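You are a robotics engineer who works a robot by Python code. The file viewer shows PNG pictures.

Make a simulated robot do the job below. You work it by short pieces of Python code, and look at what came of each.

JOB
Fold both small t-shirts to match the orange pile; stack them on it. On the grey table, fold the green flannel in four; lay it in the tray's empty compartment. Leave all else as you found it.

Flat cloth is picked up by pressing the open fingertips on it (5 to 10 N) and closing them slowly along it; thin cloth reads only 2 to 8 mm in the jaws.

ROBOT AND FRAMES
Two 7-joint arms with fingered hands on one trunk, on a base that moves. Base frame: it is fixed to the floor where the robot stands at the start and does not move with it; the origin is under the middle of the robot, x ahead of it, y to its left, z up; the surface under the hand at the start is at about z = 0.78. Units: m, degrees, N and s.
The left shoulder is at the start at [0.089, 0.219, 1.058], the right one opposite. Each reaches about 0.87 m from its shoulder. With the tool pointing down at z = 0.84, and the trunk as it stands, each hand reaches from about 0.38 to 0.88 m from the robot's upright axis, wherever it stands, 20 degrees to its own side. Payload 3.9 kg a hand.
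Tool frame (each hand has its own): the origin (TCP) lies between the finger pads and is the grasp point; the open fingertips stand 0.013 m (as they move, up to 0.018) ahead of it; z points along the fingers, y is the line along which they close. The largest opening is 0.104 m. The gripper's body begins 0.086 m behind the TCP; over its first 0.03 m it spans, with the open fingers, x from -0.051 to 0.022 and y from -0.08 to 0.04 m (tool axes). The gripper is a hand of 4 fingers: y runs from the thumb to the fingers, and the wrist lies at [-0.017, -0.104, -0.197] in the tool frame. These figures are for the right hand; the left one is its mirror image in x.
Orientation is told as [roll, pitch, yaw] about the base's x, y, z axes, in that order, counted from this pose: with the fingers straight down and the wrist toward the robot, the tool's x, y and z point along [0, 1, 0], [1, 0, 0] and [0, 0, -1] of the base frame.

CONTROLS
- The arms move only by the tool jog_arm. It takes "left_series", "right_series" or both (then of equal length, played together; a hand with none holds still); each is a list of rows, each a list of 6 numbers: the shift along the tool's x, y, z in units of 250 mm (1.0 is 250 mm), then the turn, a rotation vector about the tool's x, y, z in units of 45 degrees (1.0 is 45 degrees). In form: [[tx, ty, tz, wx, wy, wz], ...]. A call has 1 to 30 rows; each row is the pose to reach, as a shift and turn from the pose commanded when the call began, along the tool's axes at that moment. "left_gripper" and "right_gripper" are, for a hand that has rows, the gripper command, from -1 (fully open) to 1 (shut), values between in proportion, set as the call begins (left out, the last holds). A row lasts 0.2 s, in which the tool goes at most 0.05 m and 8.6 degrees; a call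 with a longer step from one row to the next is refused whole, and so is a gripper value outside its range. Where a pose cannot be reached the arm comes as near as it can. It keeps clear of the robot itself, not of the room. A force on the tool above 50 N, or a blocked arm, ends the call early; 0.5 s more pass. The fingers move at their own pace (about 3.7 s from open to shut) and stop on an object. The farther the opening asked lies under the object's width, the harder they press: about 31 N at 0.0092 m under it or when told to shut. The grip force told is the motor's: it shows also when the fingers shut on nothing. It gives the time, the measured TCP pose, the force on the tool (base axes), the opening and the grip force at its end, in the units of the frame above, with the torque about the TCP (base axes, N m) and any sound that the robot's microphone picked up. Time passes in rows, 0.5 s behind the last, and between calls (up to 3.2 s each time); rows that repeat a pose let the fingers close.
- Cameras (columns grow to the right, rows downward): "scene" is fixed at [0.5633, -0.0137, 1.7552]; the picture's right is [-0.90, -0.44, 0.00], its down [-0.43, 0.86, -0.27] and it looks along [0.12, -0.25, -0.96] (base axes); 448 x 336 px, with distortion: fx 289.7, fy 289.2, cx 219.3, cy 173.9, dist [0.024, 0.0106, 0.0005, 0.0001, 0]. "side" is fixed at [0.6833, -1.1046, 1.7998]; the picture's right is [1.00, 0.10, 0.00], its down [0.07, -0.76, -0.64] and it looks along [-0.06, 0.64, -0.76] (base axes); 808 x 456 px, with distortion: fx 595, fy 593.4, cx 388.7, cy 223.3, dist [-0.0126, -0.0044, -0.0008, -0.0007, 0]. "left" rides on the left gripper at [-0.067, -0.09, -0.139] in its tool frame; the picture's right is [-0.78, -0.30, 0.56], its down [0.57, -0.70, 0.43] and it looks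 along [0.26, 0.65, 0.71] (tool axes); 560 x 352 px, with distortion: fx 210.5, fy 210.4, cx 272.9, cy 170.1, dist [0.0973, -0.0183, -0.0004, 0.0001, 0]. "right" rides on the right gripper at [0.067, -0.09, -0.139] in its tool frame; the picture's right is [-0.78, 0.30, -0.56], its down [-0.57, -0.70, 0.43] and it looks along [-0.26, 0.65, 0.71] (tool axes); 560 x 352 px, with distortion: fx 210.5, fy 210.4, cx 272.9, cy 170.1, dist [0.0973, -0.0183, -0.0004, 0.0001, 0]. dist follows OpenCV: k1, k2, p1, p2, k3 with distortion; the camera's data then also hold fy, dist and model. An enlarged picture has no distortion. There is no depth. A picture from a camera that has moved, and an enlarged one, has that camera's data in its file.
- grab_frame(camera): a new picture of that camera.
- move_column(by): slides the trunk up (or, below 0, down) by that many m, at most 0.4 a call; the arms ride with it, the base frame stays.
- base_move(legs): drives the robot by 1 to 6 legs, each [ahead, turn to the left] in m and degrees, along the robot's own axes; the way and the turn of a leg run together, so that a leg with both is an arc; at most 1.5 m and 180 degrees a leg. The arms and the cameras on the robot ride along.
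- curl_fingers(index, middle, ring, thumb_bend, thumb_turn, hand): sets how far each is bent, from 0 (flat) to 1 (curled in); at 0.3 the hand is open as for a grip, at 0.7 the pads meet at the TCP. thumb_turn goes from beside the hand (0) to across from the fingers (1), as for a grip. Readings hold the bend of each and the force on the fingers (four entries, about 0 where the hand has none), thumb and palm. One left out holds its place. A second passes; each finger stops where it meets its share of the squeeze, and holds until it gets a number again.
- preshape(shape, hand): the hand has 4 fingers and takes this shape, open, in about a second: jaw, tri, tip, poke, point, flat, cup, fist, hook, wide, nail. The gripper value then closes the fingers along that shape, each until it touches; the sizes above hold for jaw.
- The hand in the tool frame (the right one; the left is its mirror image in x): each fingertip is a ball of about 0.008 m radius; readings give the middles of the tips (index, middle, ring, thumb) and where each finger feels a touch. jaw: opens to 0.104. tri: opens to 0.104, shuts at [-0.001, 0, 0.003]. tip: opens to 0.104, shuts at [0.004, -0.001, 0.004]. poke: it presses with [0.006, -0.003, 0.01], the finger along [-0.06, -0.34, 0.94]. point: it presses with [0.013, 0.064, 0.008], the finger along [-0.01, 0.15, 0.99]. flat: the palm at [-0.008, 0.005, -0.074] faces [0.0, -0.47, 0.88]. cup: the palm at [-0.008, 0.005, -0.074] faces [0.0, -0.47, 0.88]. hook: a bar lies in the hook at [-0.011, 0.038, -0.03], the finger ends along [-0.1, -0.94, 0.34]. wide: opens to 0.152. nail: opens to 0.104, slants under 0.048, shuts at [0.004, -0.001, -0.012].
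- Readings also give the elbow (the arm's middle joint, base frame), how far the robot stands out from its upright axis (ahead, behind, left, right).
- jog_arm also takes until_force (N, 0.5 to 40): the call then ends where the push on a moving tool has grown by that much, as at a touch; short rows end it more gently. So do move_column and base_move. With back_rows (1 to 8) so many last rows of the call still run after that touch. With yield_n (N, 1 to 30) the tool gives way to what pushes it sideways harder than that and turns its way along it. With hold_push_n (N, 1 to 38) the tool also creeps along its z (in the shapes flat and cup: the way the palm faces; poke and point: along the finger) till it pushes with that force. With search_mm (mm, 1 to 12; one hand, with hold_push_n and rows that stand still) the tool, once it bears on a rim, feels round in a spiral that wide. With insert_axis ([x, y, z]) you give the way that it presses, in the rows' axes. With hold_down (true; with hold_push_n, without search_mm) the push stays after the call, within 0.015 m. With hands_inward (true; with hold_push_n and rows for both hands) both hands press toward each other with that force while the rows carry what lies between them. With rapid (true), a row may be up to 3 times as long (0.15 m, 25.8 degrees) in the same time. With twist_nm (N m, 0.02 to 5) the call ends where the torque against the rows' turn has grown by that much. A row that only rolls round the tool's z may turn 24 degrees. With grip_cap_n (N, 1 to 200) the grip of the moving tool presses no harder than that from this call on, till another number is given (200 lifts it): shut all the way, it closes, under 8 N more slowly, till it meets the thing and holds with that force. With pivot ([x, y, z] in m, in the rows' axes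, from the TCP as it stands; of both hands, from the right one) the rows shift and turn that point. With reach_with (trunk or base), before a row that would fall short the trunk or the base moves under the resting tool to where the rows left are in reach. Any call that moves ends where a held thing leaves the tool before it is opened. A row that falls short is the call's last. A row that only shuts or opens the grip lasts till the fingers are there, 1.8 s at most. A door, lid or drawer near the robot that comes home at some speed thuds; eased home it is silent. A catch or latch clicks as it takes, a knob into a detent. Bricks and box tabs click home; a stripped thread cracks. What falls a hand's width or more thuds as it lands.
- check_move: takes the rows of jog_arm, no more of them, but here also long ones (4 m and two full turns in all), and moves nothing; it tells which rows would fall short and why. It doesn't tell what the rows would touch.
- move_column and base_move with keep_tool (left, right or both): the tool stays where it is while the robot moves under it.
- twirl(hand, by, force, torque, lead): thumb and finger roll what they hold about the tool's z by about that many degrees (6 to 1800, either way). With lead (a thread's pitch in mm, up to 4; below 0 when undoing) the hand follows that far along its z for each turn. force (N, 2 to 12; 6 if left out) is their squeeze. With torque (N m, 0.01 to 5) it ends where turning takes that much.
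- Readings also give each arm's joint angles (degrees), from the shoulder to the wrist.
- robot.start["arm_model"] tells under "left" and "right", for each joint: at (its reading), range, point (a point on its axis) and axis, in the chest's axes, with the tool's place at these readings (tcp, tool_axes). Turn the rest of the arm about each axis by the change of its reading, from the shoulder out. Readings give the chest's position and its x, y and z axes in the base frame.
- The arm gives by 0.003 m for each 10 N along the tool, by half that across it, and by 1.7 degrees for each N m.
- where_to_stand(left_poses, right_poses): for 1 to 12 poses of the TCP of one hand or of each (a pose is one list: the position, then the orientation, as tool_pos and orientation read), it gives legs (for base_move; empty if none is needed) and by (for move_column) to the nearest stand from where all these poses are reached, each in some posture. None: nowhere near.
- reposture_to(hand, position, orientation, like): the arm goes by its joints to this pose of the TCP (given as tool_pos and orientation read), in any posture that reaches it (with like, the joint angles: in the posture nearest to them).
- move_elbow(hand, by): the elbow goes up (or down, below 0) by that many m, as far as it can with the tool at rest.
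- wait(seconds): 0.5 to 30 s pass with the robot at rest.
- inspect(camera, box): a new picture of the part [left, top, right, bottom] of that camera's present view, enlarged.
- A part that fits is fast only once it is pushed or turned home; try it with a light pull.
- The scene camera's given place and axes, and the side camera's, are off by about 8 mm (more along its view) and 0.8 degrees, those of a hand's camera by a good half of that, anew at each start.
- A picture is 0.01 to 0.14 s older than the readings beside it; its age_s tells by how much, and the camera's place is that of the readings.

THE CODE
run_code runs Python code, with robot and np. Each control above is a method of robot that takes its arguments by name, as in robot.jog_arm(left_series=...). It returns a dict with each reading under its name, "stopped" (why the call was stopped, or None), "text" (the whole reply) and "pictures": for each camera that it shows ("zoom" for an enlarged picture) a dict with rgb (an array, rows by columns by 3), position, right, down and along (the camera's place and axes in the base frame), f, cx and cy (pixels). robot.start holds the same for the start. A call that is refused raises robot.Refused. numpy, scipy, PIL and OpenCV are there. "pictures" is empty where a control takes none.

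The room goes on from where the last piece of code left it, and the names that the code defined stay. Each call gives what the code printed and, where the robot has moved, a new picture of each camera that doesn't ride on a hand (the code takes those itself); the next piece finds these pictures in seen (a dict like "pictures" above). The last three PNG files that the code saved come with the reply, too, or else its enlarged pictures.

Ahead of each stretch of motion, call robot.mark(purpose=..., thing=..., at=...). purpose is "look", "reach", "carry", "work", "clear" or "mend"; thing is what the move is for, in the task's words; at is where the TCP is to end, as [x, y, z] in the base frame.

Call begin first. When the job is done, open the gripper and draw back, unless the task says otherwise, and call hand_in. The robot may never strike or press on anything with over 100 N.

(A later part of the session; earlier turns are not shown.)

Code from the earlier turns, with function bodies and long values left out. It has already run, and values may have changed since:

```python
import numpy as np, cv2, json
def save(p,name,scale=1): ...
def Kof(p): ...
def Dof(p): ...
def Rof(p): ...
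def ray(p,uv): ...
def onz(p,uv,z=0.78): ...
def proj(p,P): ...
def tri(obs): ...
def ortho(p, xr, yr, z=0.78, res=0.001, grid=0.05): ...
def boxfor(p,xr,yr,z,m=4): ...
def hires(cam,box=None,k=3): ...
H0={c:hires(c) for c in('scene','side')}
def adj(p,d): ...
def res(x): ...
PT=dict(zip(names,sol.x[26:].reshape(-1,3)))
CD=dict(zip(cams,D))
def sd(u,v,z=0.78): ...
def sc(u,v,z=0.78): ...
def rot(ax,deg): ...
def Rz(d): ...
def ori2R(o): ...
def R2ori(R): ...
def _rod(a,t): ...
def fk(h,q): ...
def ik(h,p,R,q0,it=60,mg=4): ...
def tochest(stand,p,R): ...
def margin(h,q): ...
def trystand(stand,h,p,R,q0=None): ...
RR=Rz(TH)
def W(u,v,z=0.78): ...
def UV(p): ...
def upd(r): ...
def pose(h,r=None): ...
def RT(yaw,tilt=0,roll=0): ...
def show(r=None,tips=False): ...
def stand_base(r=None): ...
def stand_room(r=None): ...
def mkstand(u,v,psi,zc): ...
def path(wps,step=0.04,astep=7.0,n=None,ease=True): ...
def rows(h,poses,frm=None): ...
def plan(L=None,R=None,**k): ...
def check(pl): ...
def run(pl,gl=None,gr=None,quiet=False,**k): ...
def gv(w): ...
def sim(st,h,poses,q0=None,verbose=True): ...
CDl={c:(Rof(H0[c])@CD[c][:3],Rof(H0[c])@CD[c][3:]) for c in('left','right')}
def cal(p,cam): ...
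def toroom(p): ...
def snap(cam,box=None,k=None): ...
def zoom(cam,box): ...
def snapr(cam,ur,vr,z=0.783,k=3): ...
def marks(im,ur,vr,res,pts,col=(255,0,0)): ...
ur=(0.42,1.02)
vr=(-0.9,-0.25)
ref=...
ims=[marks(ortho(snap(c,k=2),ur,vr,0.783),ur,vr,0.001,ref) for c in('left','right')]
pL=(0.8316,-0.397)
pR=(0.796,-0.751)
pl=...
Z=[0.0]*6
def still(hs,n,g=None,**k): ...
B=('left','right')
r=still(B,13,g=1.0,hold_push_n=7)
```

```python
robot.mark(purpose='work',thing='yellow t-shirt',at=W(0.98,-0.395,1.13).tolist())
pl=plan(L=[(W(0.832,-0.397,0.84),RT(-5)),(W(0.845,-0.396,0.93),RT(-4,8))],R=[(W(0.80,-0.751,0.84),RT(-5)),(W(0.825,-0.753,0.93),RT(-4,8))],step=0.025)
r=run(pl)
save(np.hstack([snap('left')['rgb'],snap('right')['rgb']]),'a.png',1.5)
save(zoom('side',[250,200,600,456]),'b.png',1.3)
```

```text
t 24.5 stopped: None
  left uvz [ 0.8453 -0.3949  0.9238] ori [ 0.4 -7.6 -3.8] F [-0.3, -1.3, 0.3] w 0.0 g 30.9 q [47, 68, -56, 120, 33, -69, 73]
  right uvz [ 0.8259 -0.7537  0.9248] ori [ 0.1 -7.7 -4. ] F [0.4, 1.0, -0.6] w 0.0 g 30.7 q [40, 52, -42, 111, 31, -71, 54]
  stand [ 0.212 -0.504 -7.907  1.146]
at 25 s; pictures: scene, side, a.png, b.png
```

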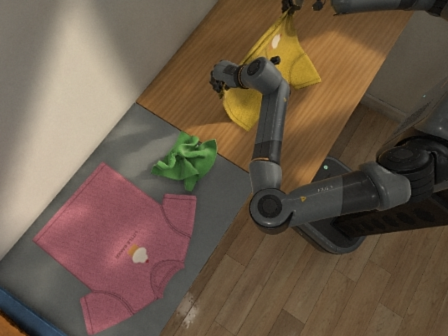

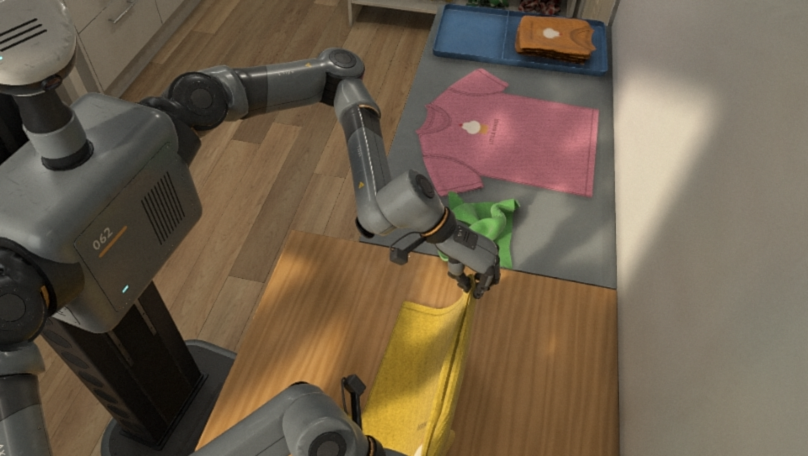

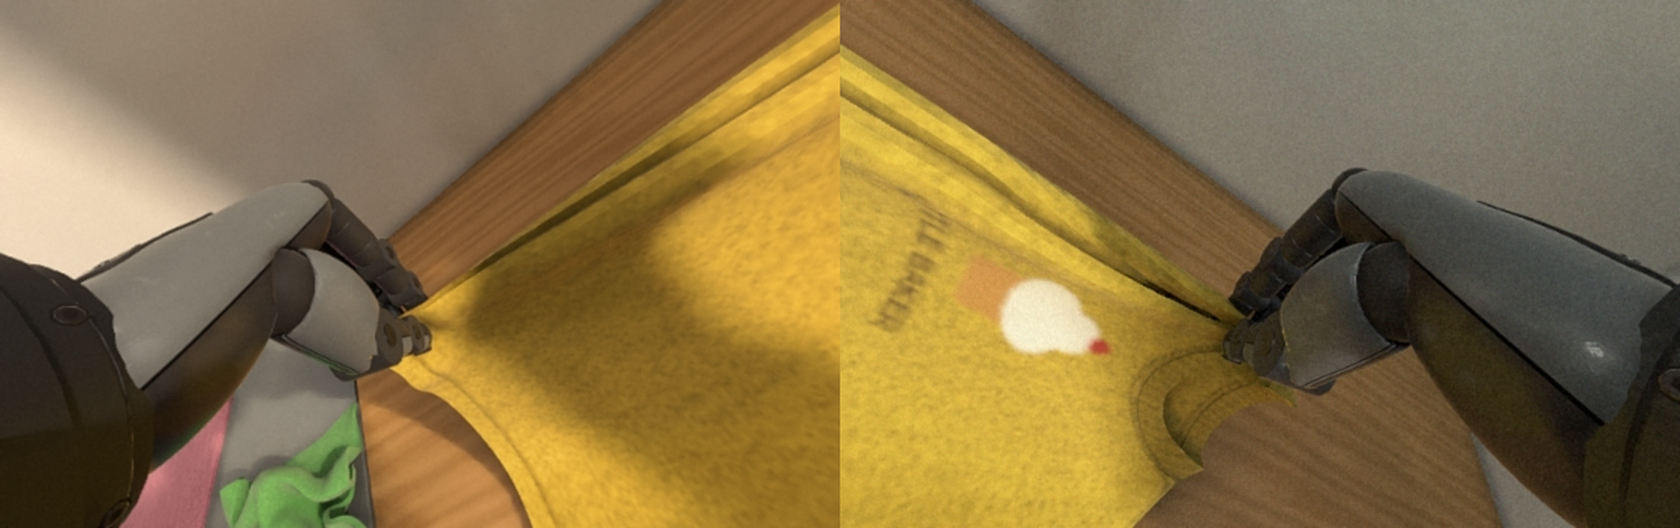

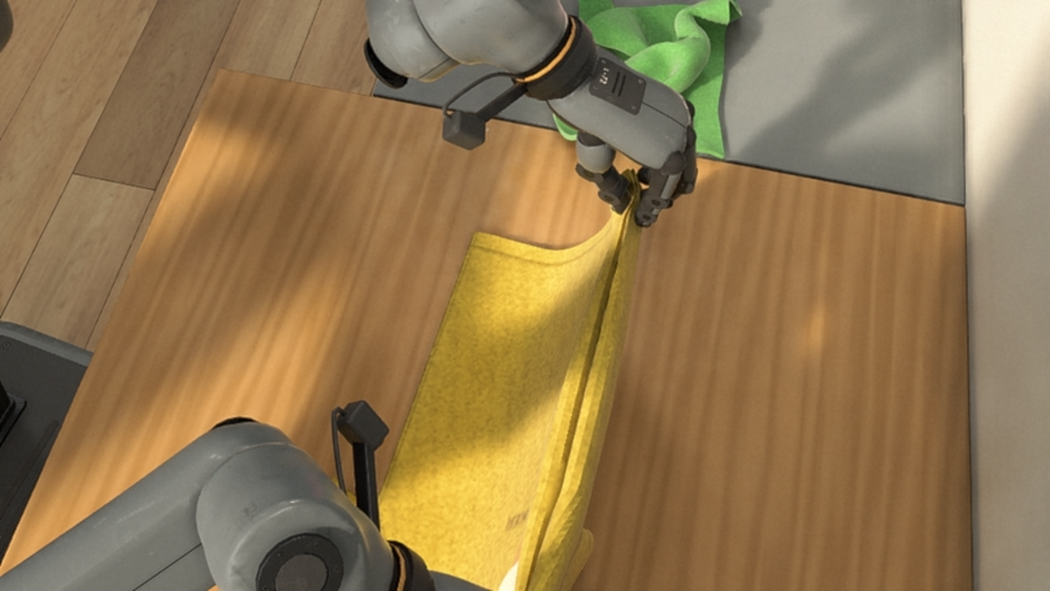

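```python
pl=plan(L=[(W(0.90,-0.395,1.05),RT(-2,18)),(W(0.99,-0.395,1.135),RT(0,25))],R=[(W(0.89,-0.754,1.05),RT(-2,18)),(W(0.99,-0.755,1.135),RT(0,25))],step=0.028)
check(pl)
r=run(pl)
save(np.hstack([snap('left')['rgb'],snap('right')['rgb']]),'a.png',1.5)
save(zoom('side',[350,150,750,456]),'b.png',1.3)
save(zoom('scene',[130,0,330,170]),'c.png',2)
```

```text
every row is in reach
left fingertips at the last pose, as now bent (base frame): [[0.933, -0.535, 1.133], [0.935, -0.517, 1.133], [0.932, -0.498, 1.135], [0.918, -0.525, 1.128]]
right fingertips at the last pose, as now bent (base frame): [[0.883, -0.876, 1.133], [0.881, -0.894, 1.132], [0.874, -0.911, 1.136], [0.866, -0.882, 1.128]]
t 27.6 stopped: None
  left uvz [ 0.9906 -0.3947  1.1349] ori [ -0.3 -24.9   0.2] F [-0.1, -1.3, 0.5] w 0.0 g 31.0 q [69, 58, -51, 94, 35, -68, 61]
  right uvz [ 0.9897 -0.7539  1.1357] ori [ -0.3 -25.1   0.1] F [0.5, 1.1, -0.6] w 0.0 g 31.0 q [70, 41, -42, 78, 38, -60, 38]
  stand [ 0.212 -0.505 -7.907  1.146]
at 29 s; pictures: scene, side, a.png, b.png, c.png
```

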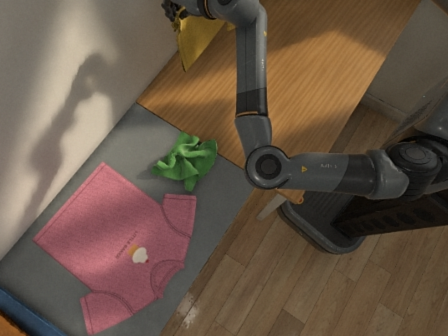

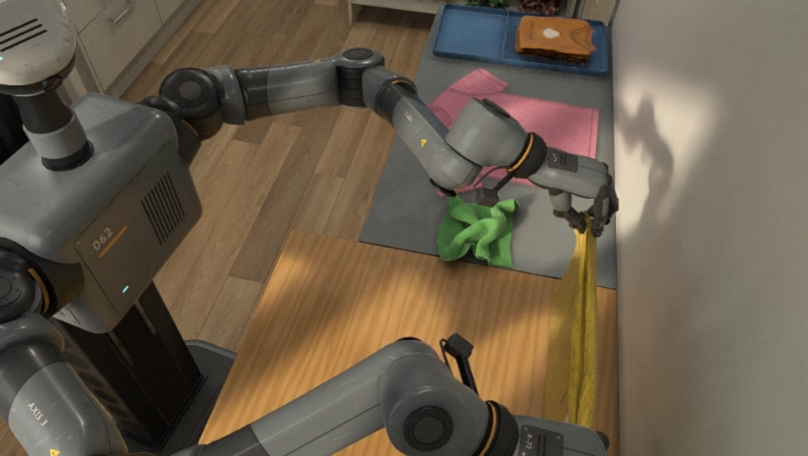

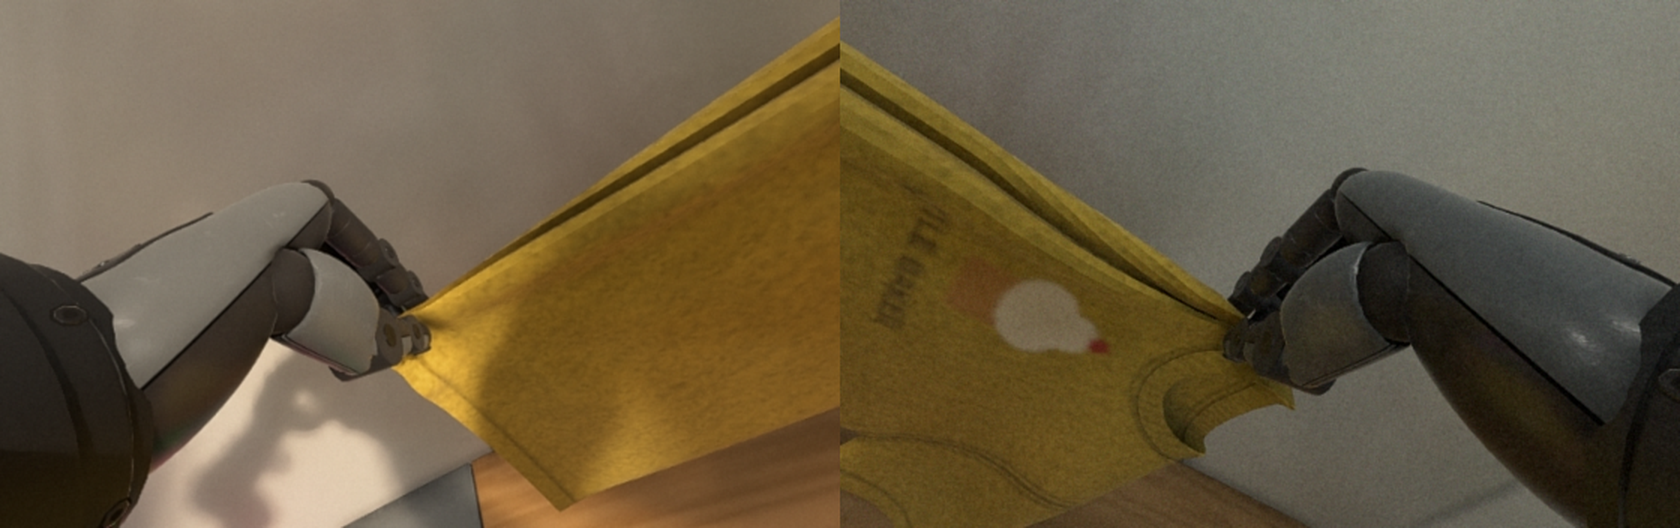

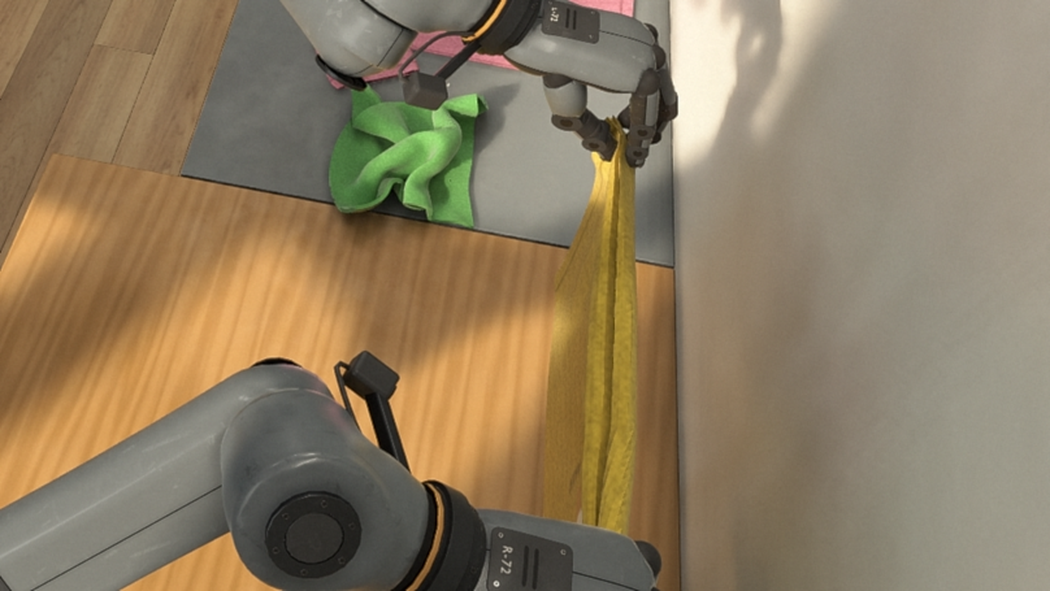

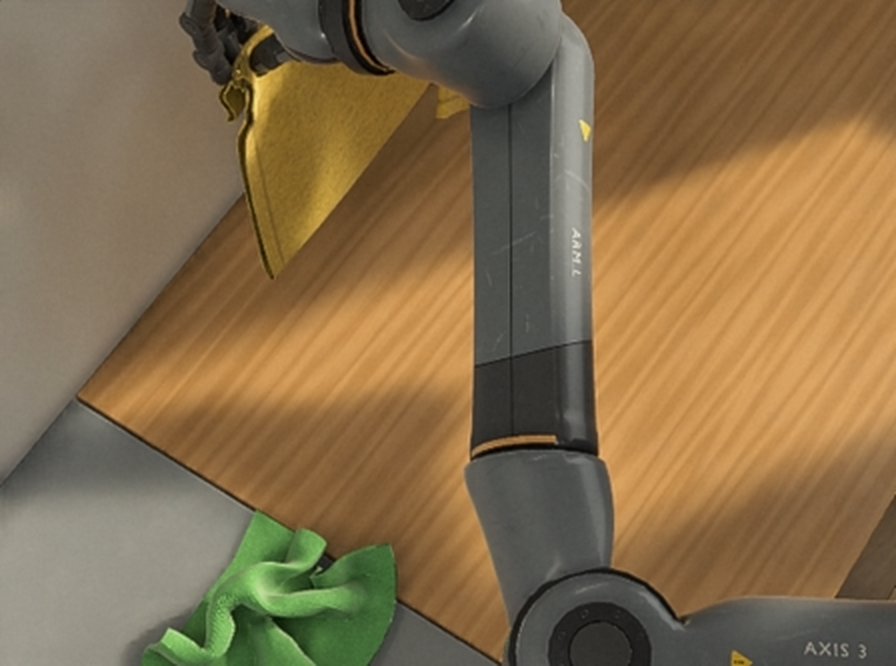

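```python
robot.mark(purpose='work',thing='yellow t-shirt',at=W(0.64,-0.395,0.81).tolist())
lay=[(0.965,1.10,25),(0.90,1.05,27),(0.785,0.925,31),(0.69,0.838,35),(0.64,0.81,35)]
pl=plan(L=[(W(u,-0.395,z),RT(0,t)) for u,z,t in lay],R=[(W(u,-0.754,z),RT(0,t)) for u,z,t in lay],step=0.024)
check(pl)
r=run(pl)
save(np.hstack([snap('left')['rgb'],snap('right')['rgb']]),'a.png',1.5)
save(zoom('side',[280,230,620,456]),'b.png',1.3)
save(zoom('scene',[150,0,370,170]),'c.png',2)
```

```text
every row is in reach
left fingertips at the last pose, as now bent (base frame): [[0.586, -0.486, 0.809], [0.589, -0.468, 0.809], [0.586, -0.45, 0.81], [0.573, -0.476, 0.802]]
right fingertips at the last pose, as now bent (base frame): [[0.537, -0.829, 0.808], [0.536, -0.847, 0.808], [0.527, -0.864, 0.811], [0.521, -0.835, 0.8]]
t 34.1 stopped: None
  left uvz [ 0.6404 -0.3937  0.8098] ori [  0.3 -34.8  -0.2] F [0.3, -0.1, 0.7] w 0.0 g 31.0 q [12, 66, -78, 132, -50, -81, 110]
  right uvz [ 0.6397 -0.7546  0.8099] ori [  0.1 -35.   -0.1] F [0.3, -0.1, -0.6] w 0.0 g 30.8 q [-24, 47, -30, 125, -51, -29, 83]
  stand [ 0.212 -0.504 -7.907  1.147]
at 34 s; pictures: scene, side, a.png, b.png, c.png
```

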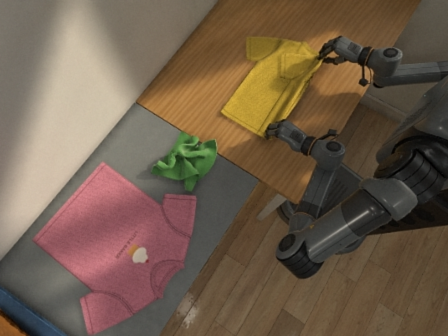

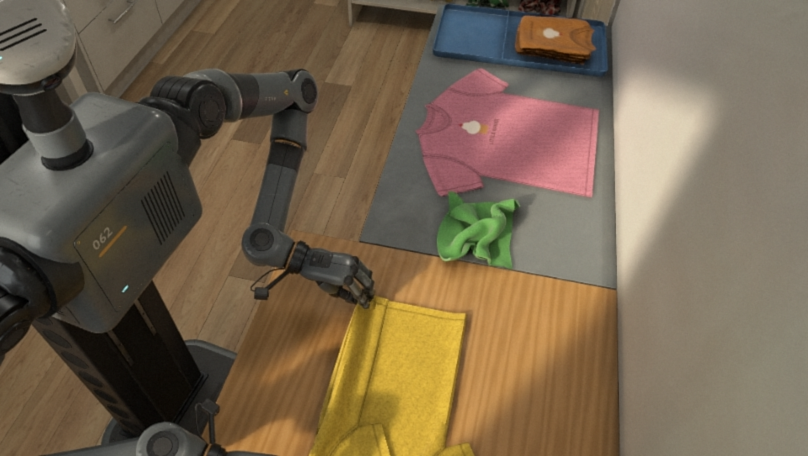

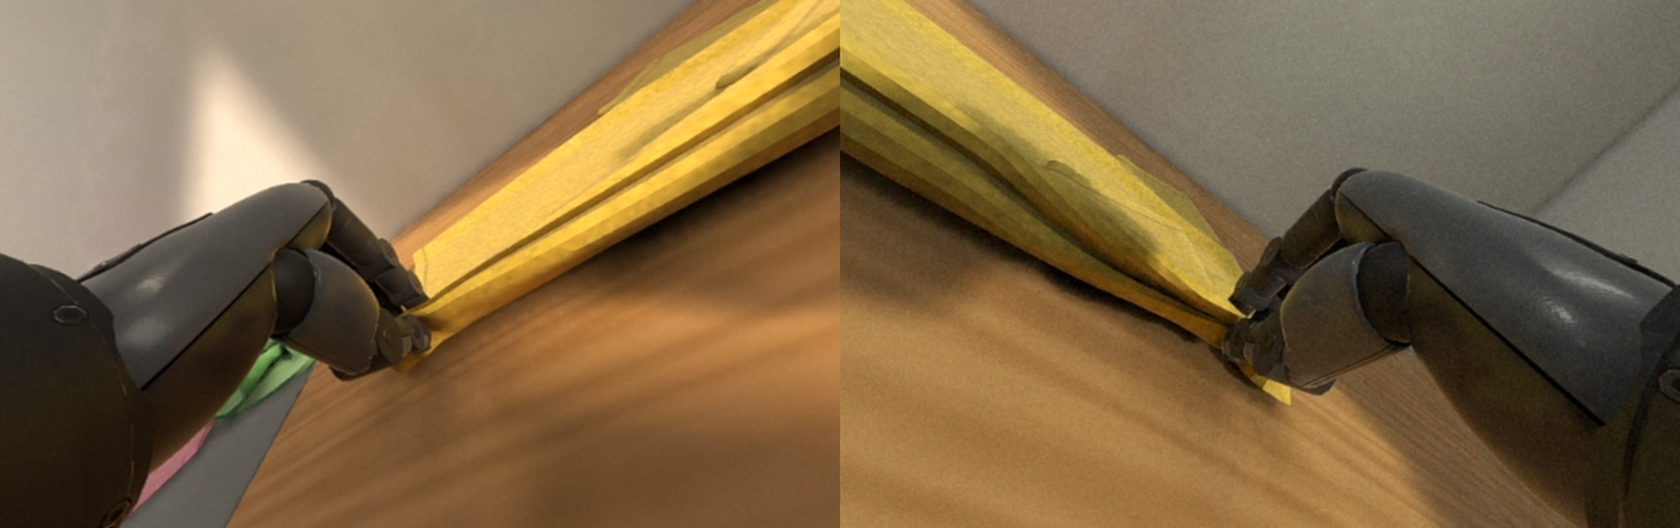

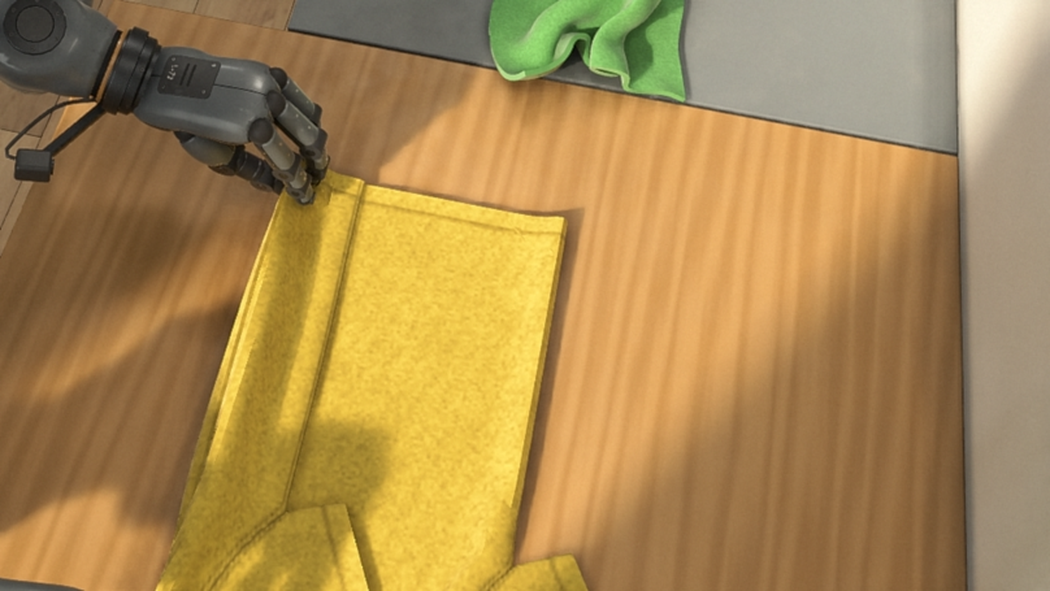

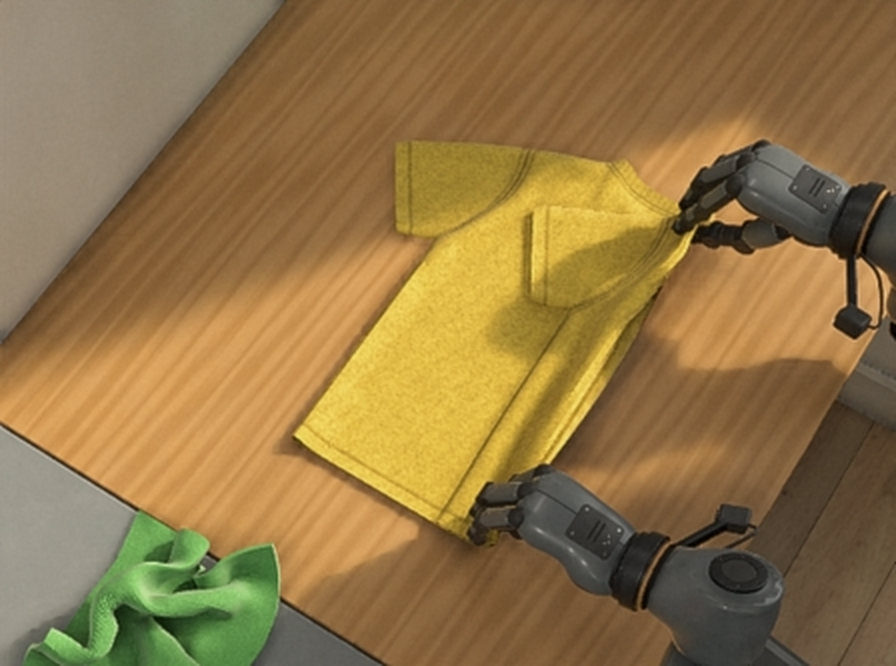

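```python
robot.mark(purpose='clear',thing='yellow t-shirt',at=W(0.63,-0.395,0.88).tolist())
r=still(B,4,g=gv(0.03))
cl=[(0.618,0.828,33),(0.612,0.86,25),(0.64,0.90,15)]
pl=plan(L=[(W(u,-0.39,z),RT(0,t)) for u,z,t in cl],R=[(W(u,-0.758,z),RT(0,t)) for u,z,t in cl],step=0.02)
r=run(pl)
ur=(0.52,1.02);vr=(-0.88,-0.28)
ps=snapr('scene',ur,vr,k=4);pd=snapr('side',ur,vr,k=3)
save(np.hstack([ortho(ps,ur,vr,0.785,res=0.0007),ortho(pd,ur,vr,0.785,res=0.0007)]),'a.png')
save(np.hstack([snap('left')['rgb'],snap('right')['rgb']]),'b.png',1.5)
```

```text
t 37.5 stopped: None
  left uvz [ 0.6124 -0.39    0.8497] ori [ -0.1 -28.   -0. ] F [0.1, 0.7, 0.7] w 0.0321 g 0.1 q [-6, 65, -61, 144, -46, -77, 94]
  right uvz [ 0.6124 -0.7584  0.8539] ori [ -0.1 -26.5   0.2] F [0.3, -0.9, 0.2] w 0.0304 g 0.1 q [-23, 63, -30, 141, -28, -44, 75]
  stand [ 0.211 -0.504 -7.901  1.145]
at 38 s; pictures: scene, side, a.png, b.png
```

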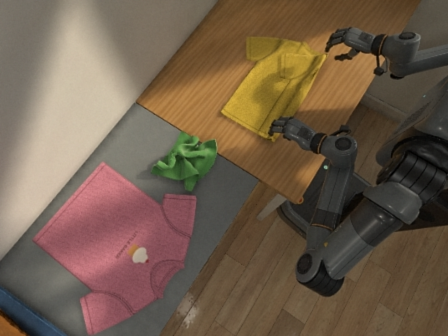

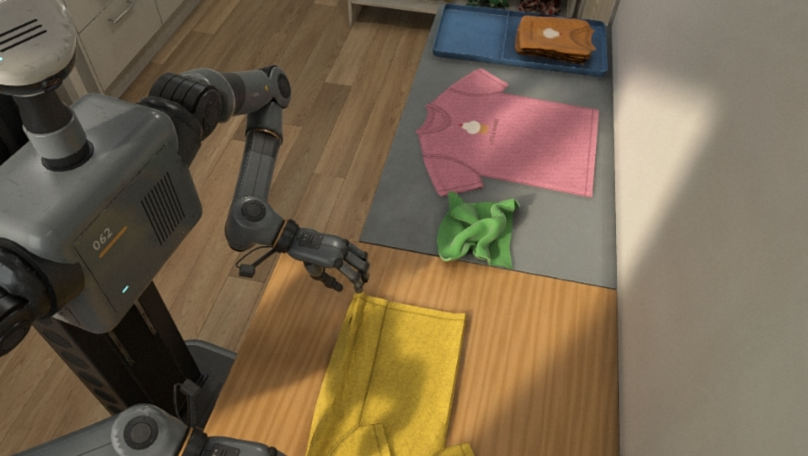

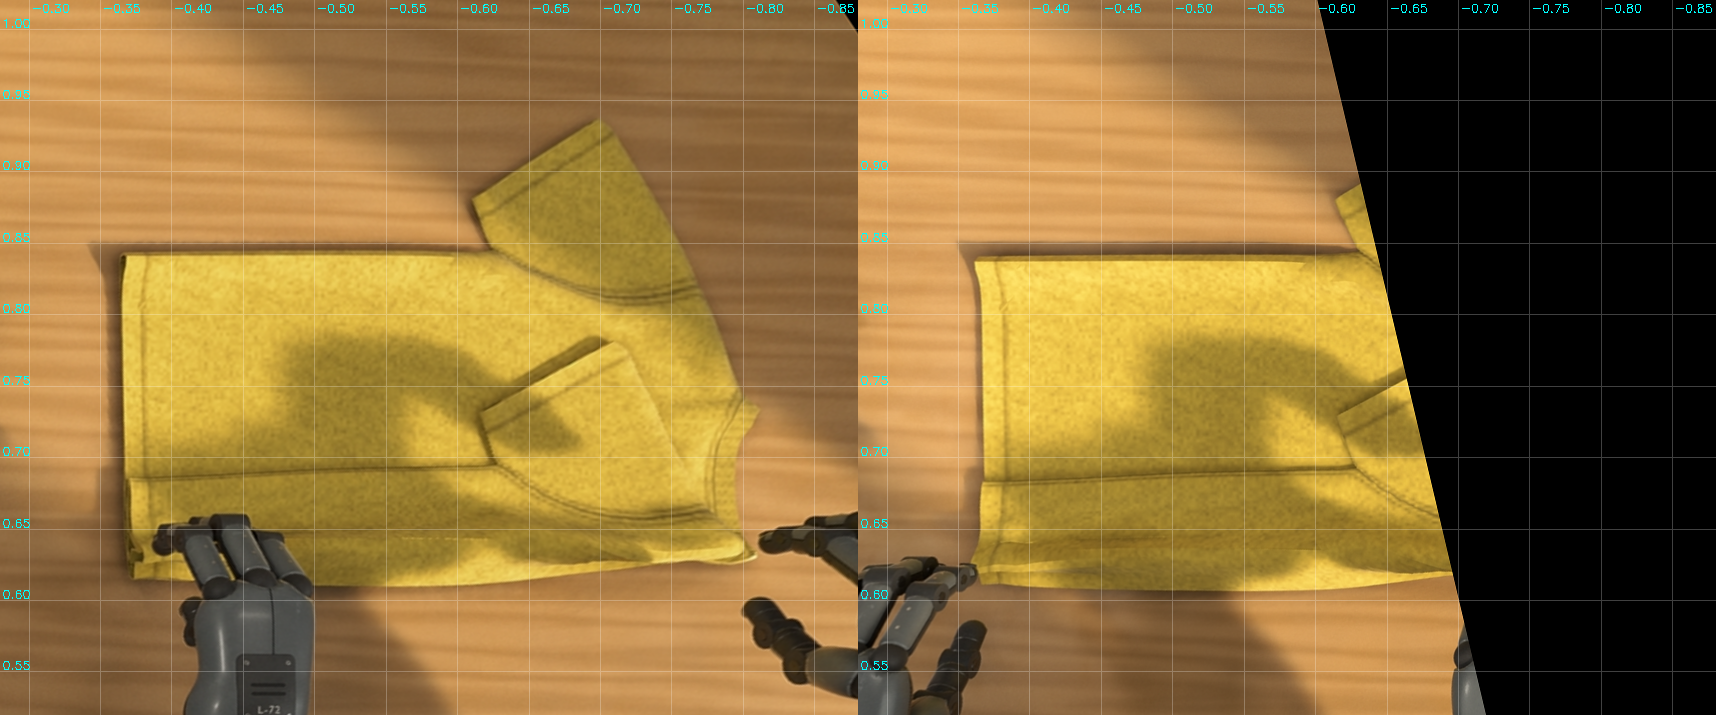

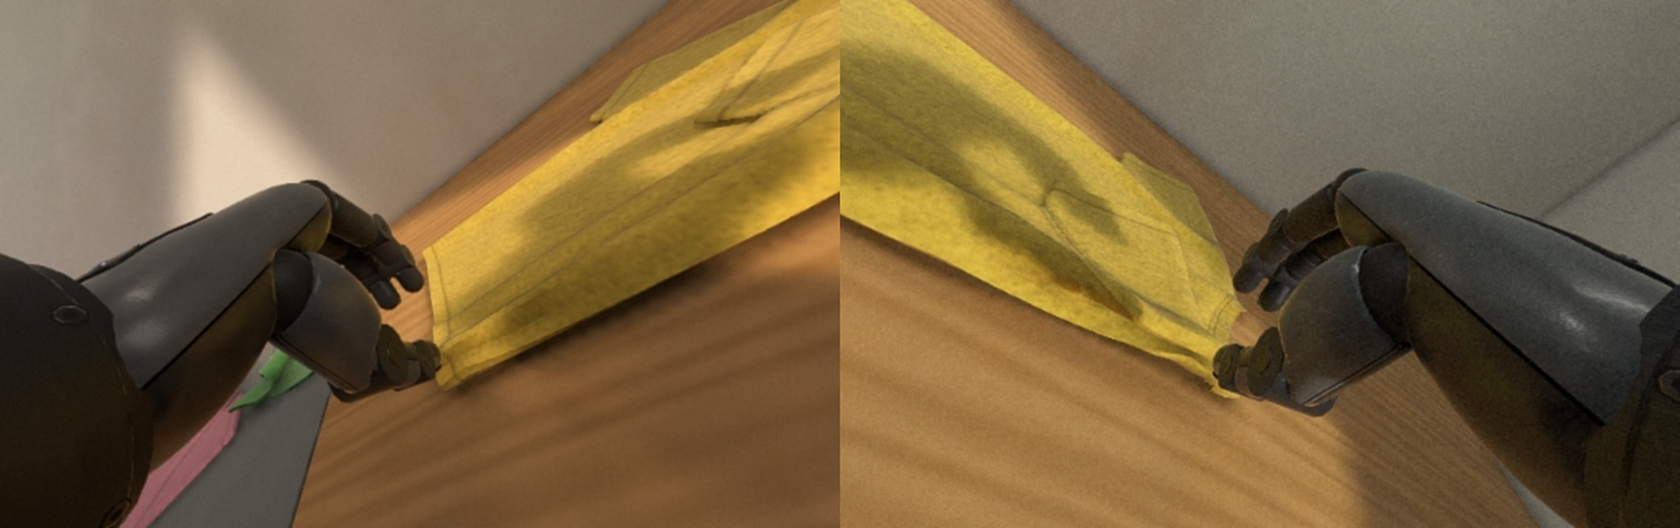

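```python
save(zoom('right',[100,130,320,290]),'a.png',2.2)
save(zoom('left',[260,130,480,290]),'b.png',2.2)
save(zoom('scene',[265,25,345,85]),'c.png',2.2)
```

```text
at 38 s; pictures: a.png, b.png, c.png
```

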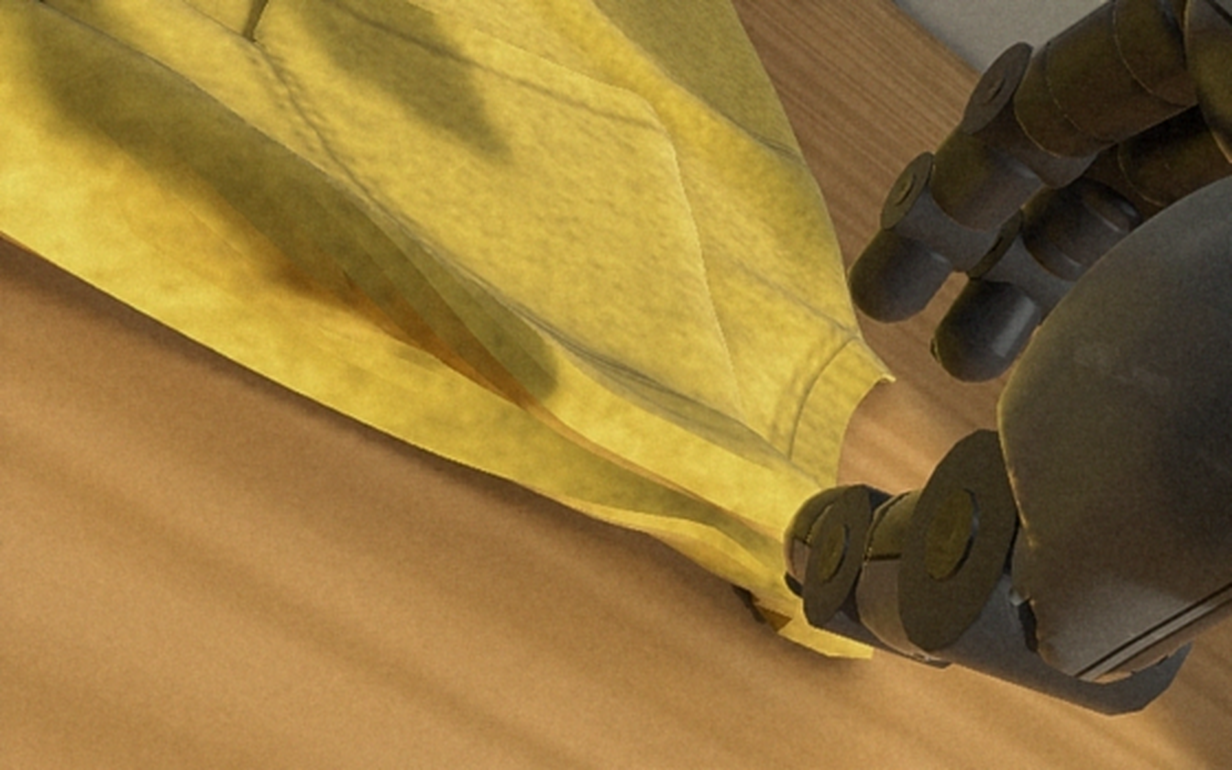

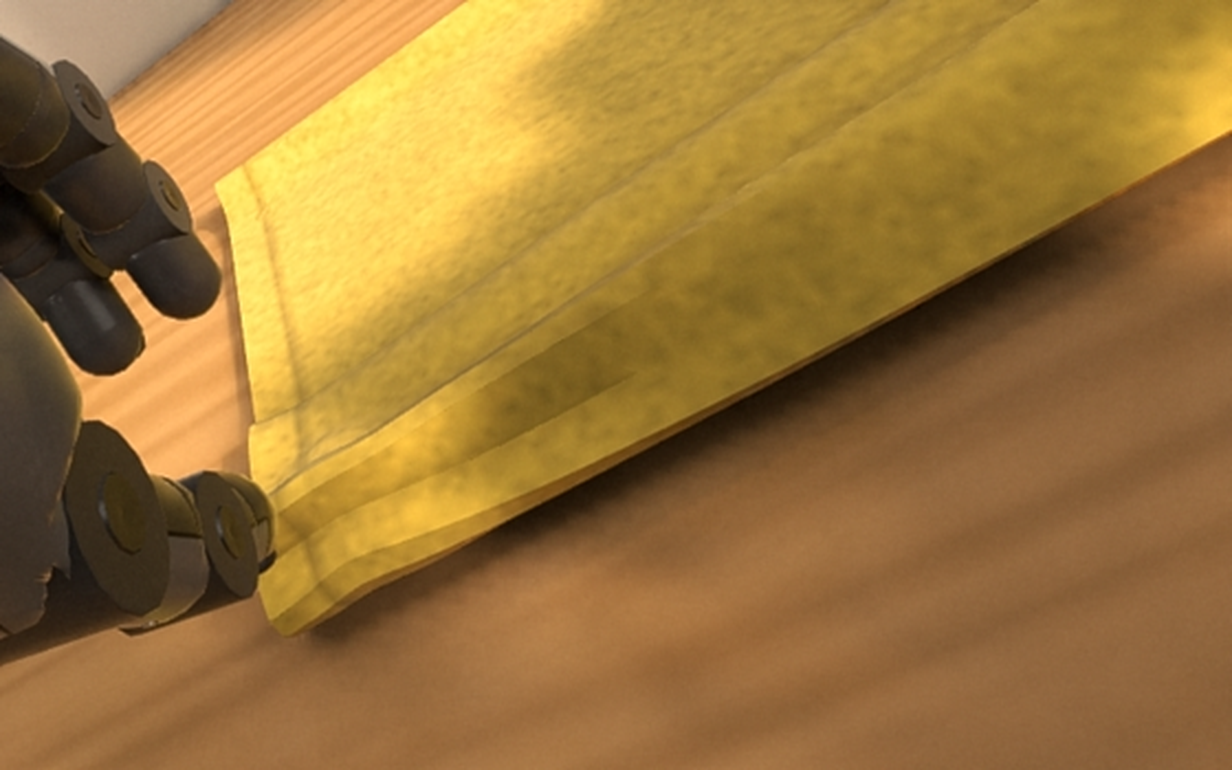

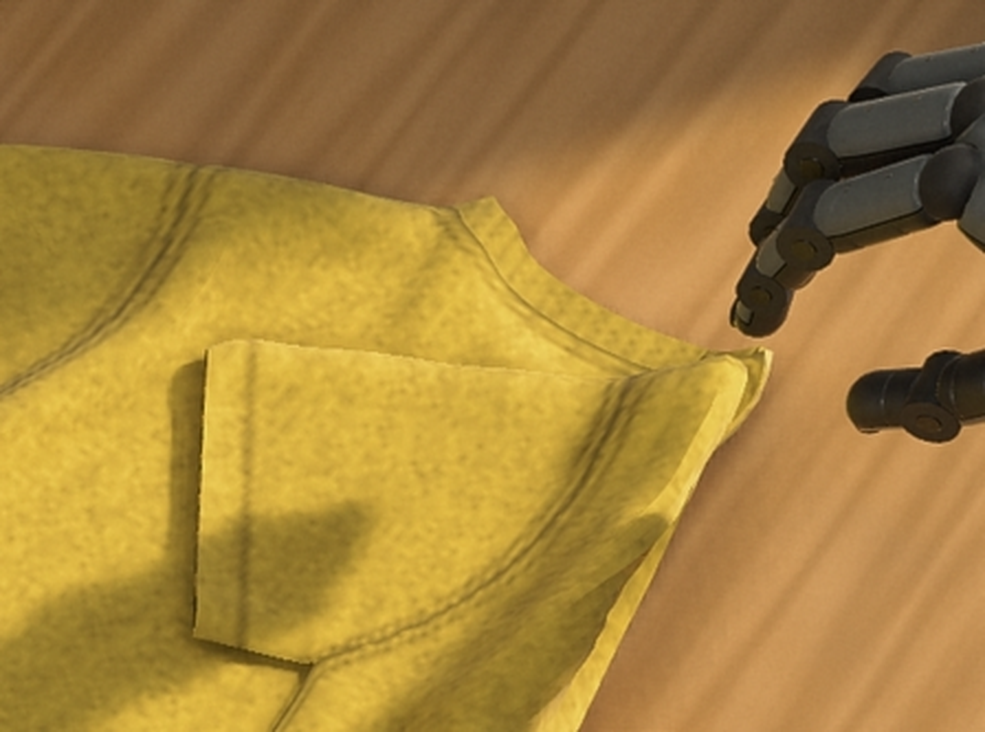

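```python
robot.mark(purpose='mend',thing='yellow t-shirt',at=W(0.648,-0.742,0.80).tolist())
pl=plan(L=[(W(0.70,-0.50,0.885),RT(-25,10)),(W(0.80,-0.70,0.86),RT(-70,0)),(W(0.807,-0.73,0.812),RT(-80,0))],
        R=[(W(0.63,-0.76,0.875),RT(25,10)),(W(0.648,-0.745,0.855),RT(70,0)),(W(0.649,-0.742,0.822),RT(80,0))])
print(len(pl['left']));check(pl)
```

```text
15
every row is in reach
left fingertips at the last pose, as now bent (base frame): [[0.692, -0.858, 0.808], [0.712, -0.857, 0.808], [0.732, -0.856, 0.811], [0.699, -0.81, 0.809]]
right fingertips at the last pose, as now bent (base frame): [[0.54, -0.799, 0.818], [0.559, -0.805, 0.818], [0.578, -0.811, 0.822], [0.534, -0.846, 0.819]]
at 38 s; pictures: scene, side
```

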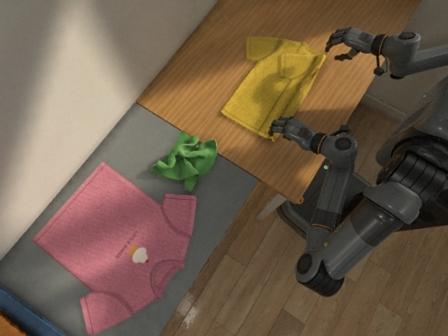

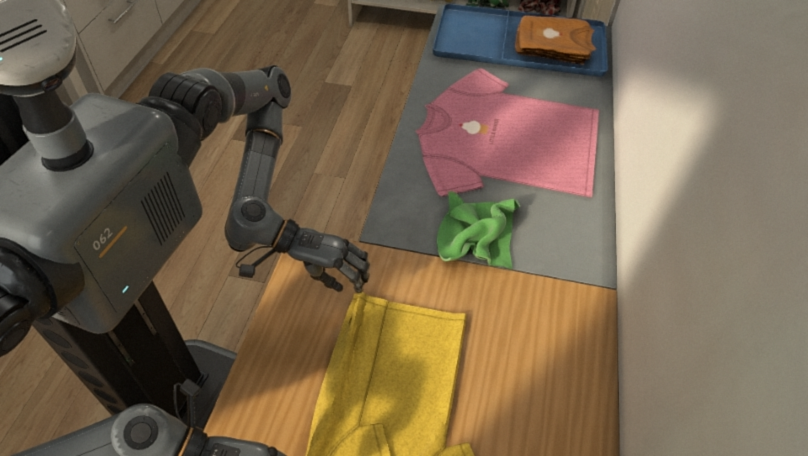

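```python
r=run(pl)
r=still(B,8,hold_push_n=3);show(r)
save(zoom('right',[130,110,370,310]),'a.png',1.6)
save(zoom('scene',[235,10,345,95]),'c.png',2)
```

```text
t 41.6 stopped: None
  left uvz [ 0.8081 -0.7299  0.8114] ori [ -0.1  -0.1 -79.9] F [-0.2, 0.0, 0.3] w 0.0321 g 0.0 q [59, 9, -51, 64, 63, -59, -20]
  right uvz [ 0.6492 -0.7416  0.8221] ori [ 0.1 -0.3 80.1] F [0.5, -0.4, -0.2] w 0.0304 g 0.0 q [39, 76, -52, 119, 104, -53, -49]
  stand [ 0.212 -0.505 -7.901  1.146]
t 43.7 stopped: None
  left uvz [ 0.8085 -0.7299  0.8029] ori [ -0.1  -0.1 -79.9] F [-0.3, 0.0, 0.1] w 0.0275 g 3.7 q [59, 8, -51, 63, 63, -58, -21]
  right uvz [ 0.6494 -0.7412  0.811 ] ori [ 0.1 -0.3 80.1] F [0.1, -0.2, -0.1] w 0.0304 g 0.1 q [39, 75, -53, 118, 103, -53, -49]
  stand [ 0.212 -0.505 -7.907  1.146]
at 44 s; pictures: scene, side, a.png, c.png
```

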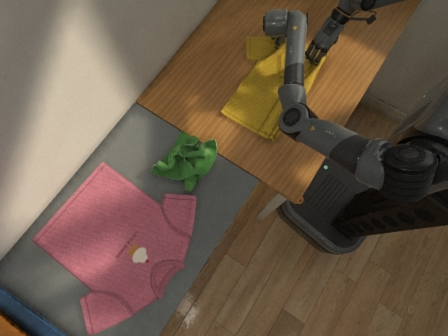

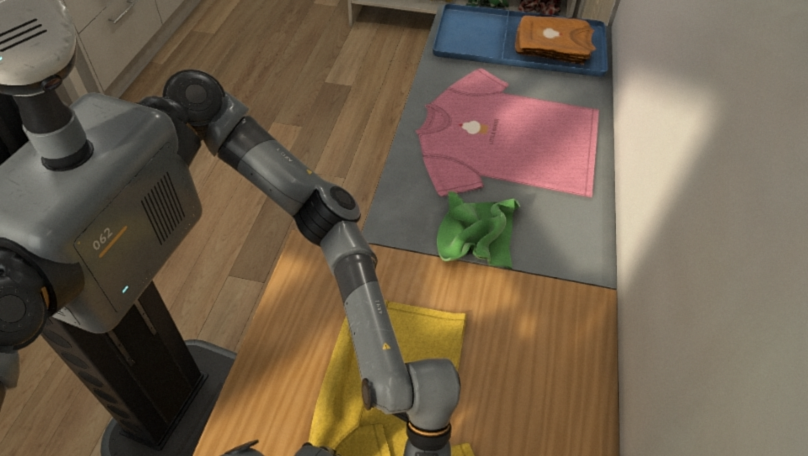

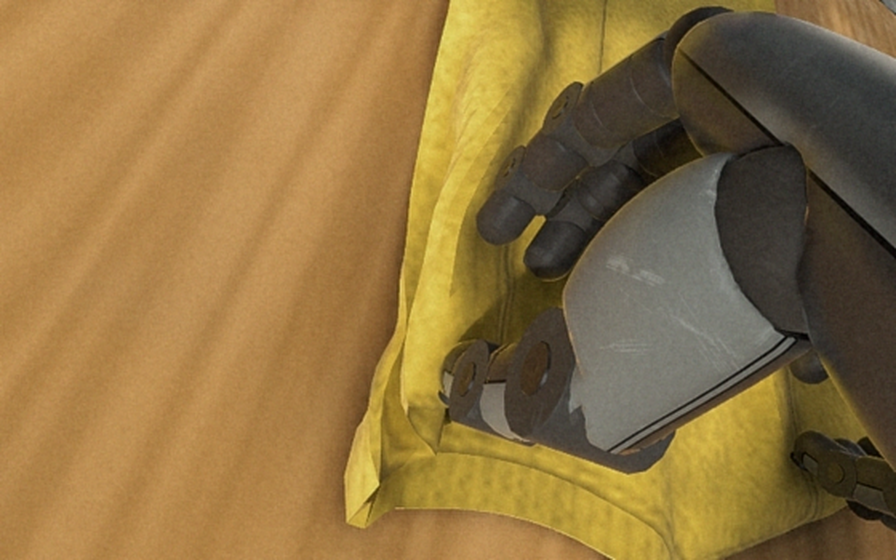

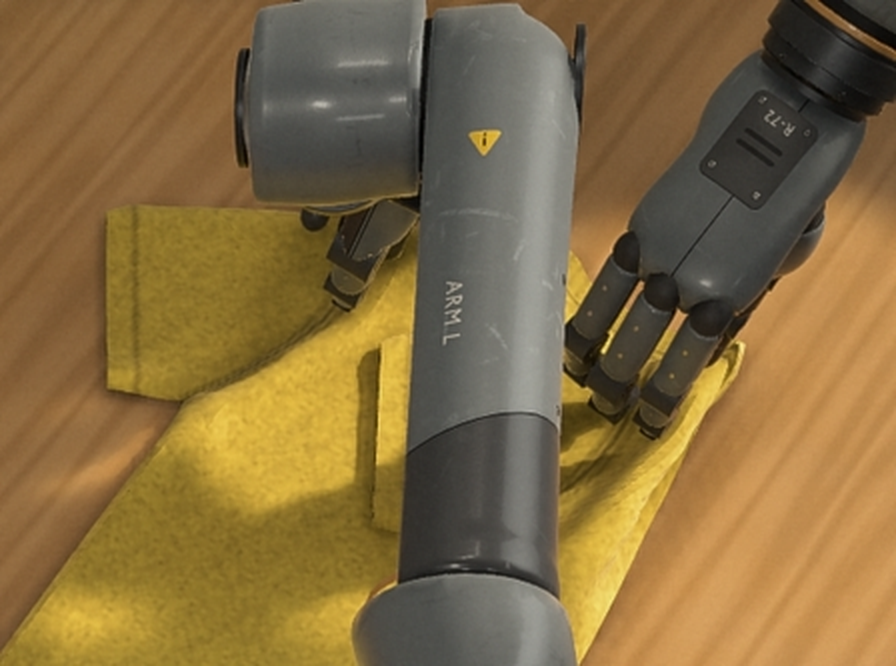

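```python
pl=plan(L=[(W(0.8085,-0.73,0.7955),RT(-80,0))],R=[(W(0.649,-0.7412,0.799),RT(80,0))],n=3,ease=False)
for h in pl: pl[h]+=[pl[h][-1]]*2
r=run(pl,hold_push_n=3)
save(zoom('right',[130,110,370,310]),'a.png',1.3)
```

```text
t 45.0 stopped: None
  left uvz [ 0.8082 -0.7306  0.795 ] ori [  0.   -0.3 -79.9] F [0.0, 0.1, 4.1] w 0.024 g 1.3 q [58, 7, -51, 61, 63, -57, -22]
  right uvz [ 0.6486 -0.741   0.7969] ori [-0.4  0.1 80.1] F [0.6, -0.3, 2.5] w 0.0304 g 0.1 q [38, 74, -54, 118, 101, -52, -50]
  stand [ 0.211 -0.504 -7.907  1.146]
at 45 s; pictures: scene, side, a.png
```

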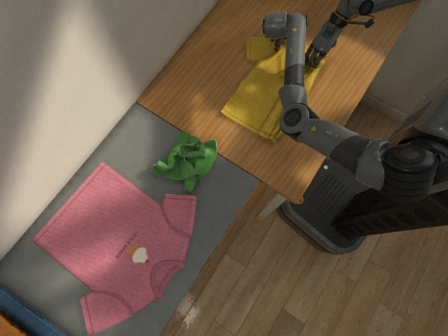

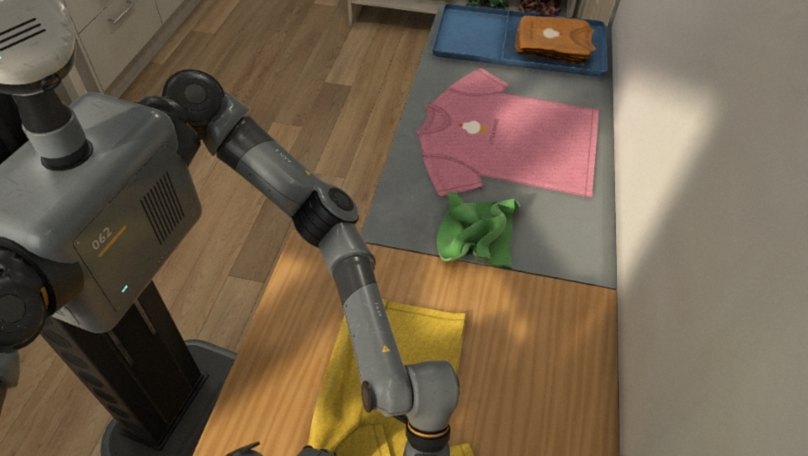

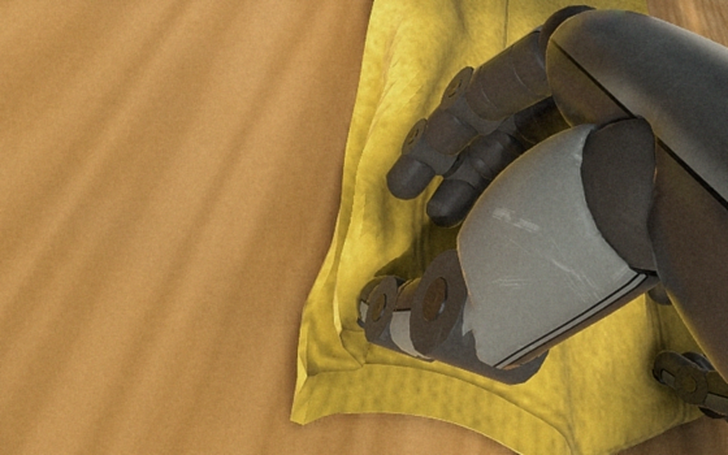

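```python
pl_,Rl=pose('left');pr_,Rr=pose('right')
pl=plan(L=[(pl_,Rl)],R=[(pr_+RR@np.array([-0.036,0,0]),Rr)],n=6)
r=run(pl,hold_push_n=3)
save(zoom('right',[130,110,370,310]),'a.png',1.3)
save(zoom('scene',[235,10,345,95]),'c.png',2)
```

```text
t 46.7 stopped: None
  left uvz [ 0.808  -0.7307  0.795 ] ori [ -0.1  -0.2 -79.9] F [-0.9, 0.4, 3.2] w 0.024 g 1.3 q [58, 7, -51, 61, 63, -58, -22]
  right uvz [ 0.6133 -0.7411  0.7964] ori [-0.3  0.3 80. ] F [1.7, -0.5, 1.5] w 0.0299 g 0.0 q [34, 80, -54, 125, 100, -48, -48]
  stand [ 0.211 -0.504 -7.907  1.146]
at 47 s; pictures: scene, side, a.png, c.png
```

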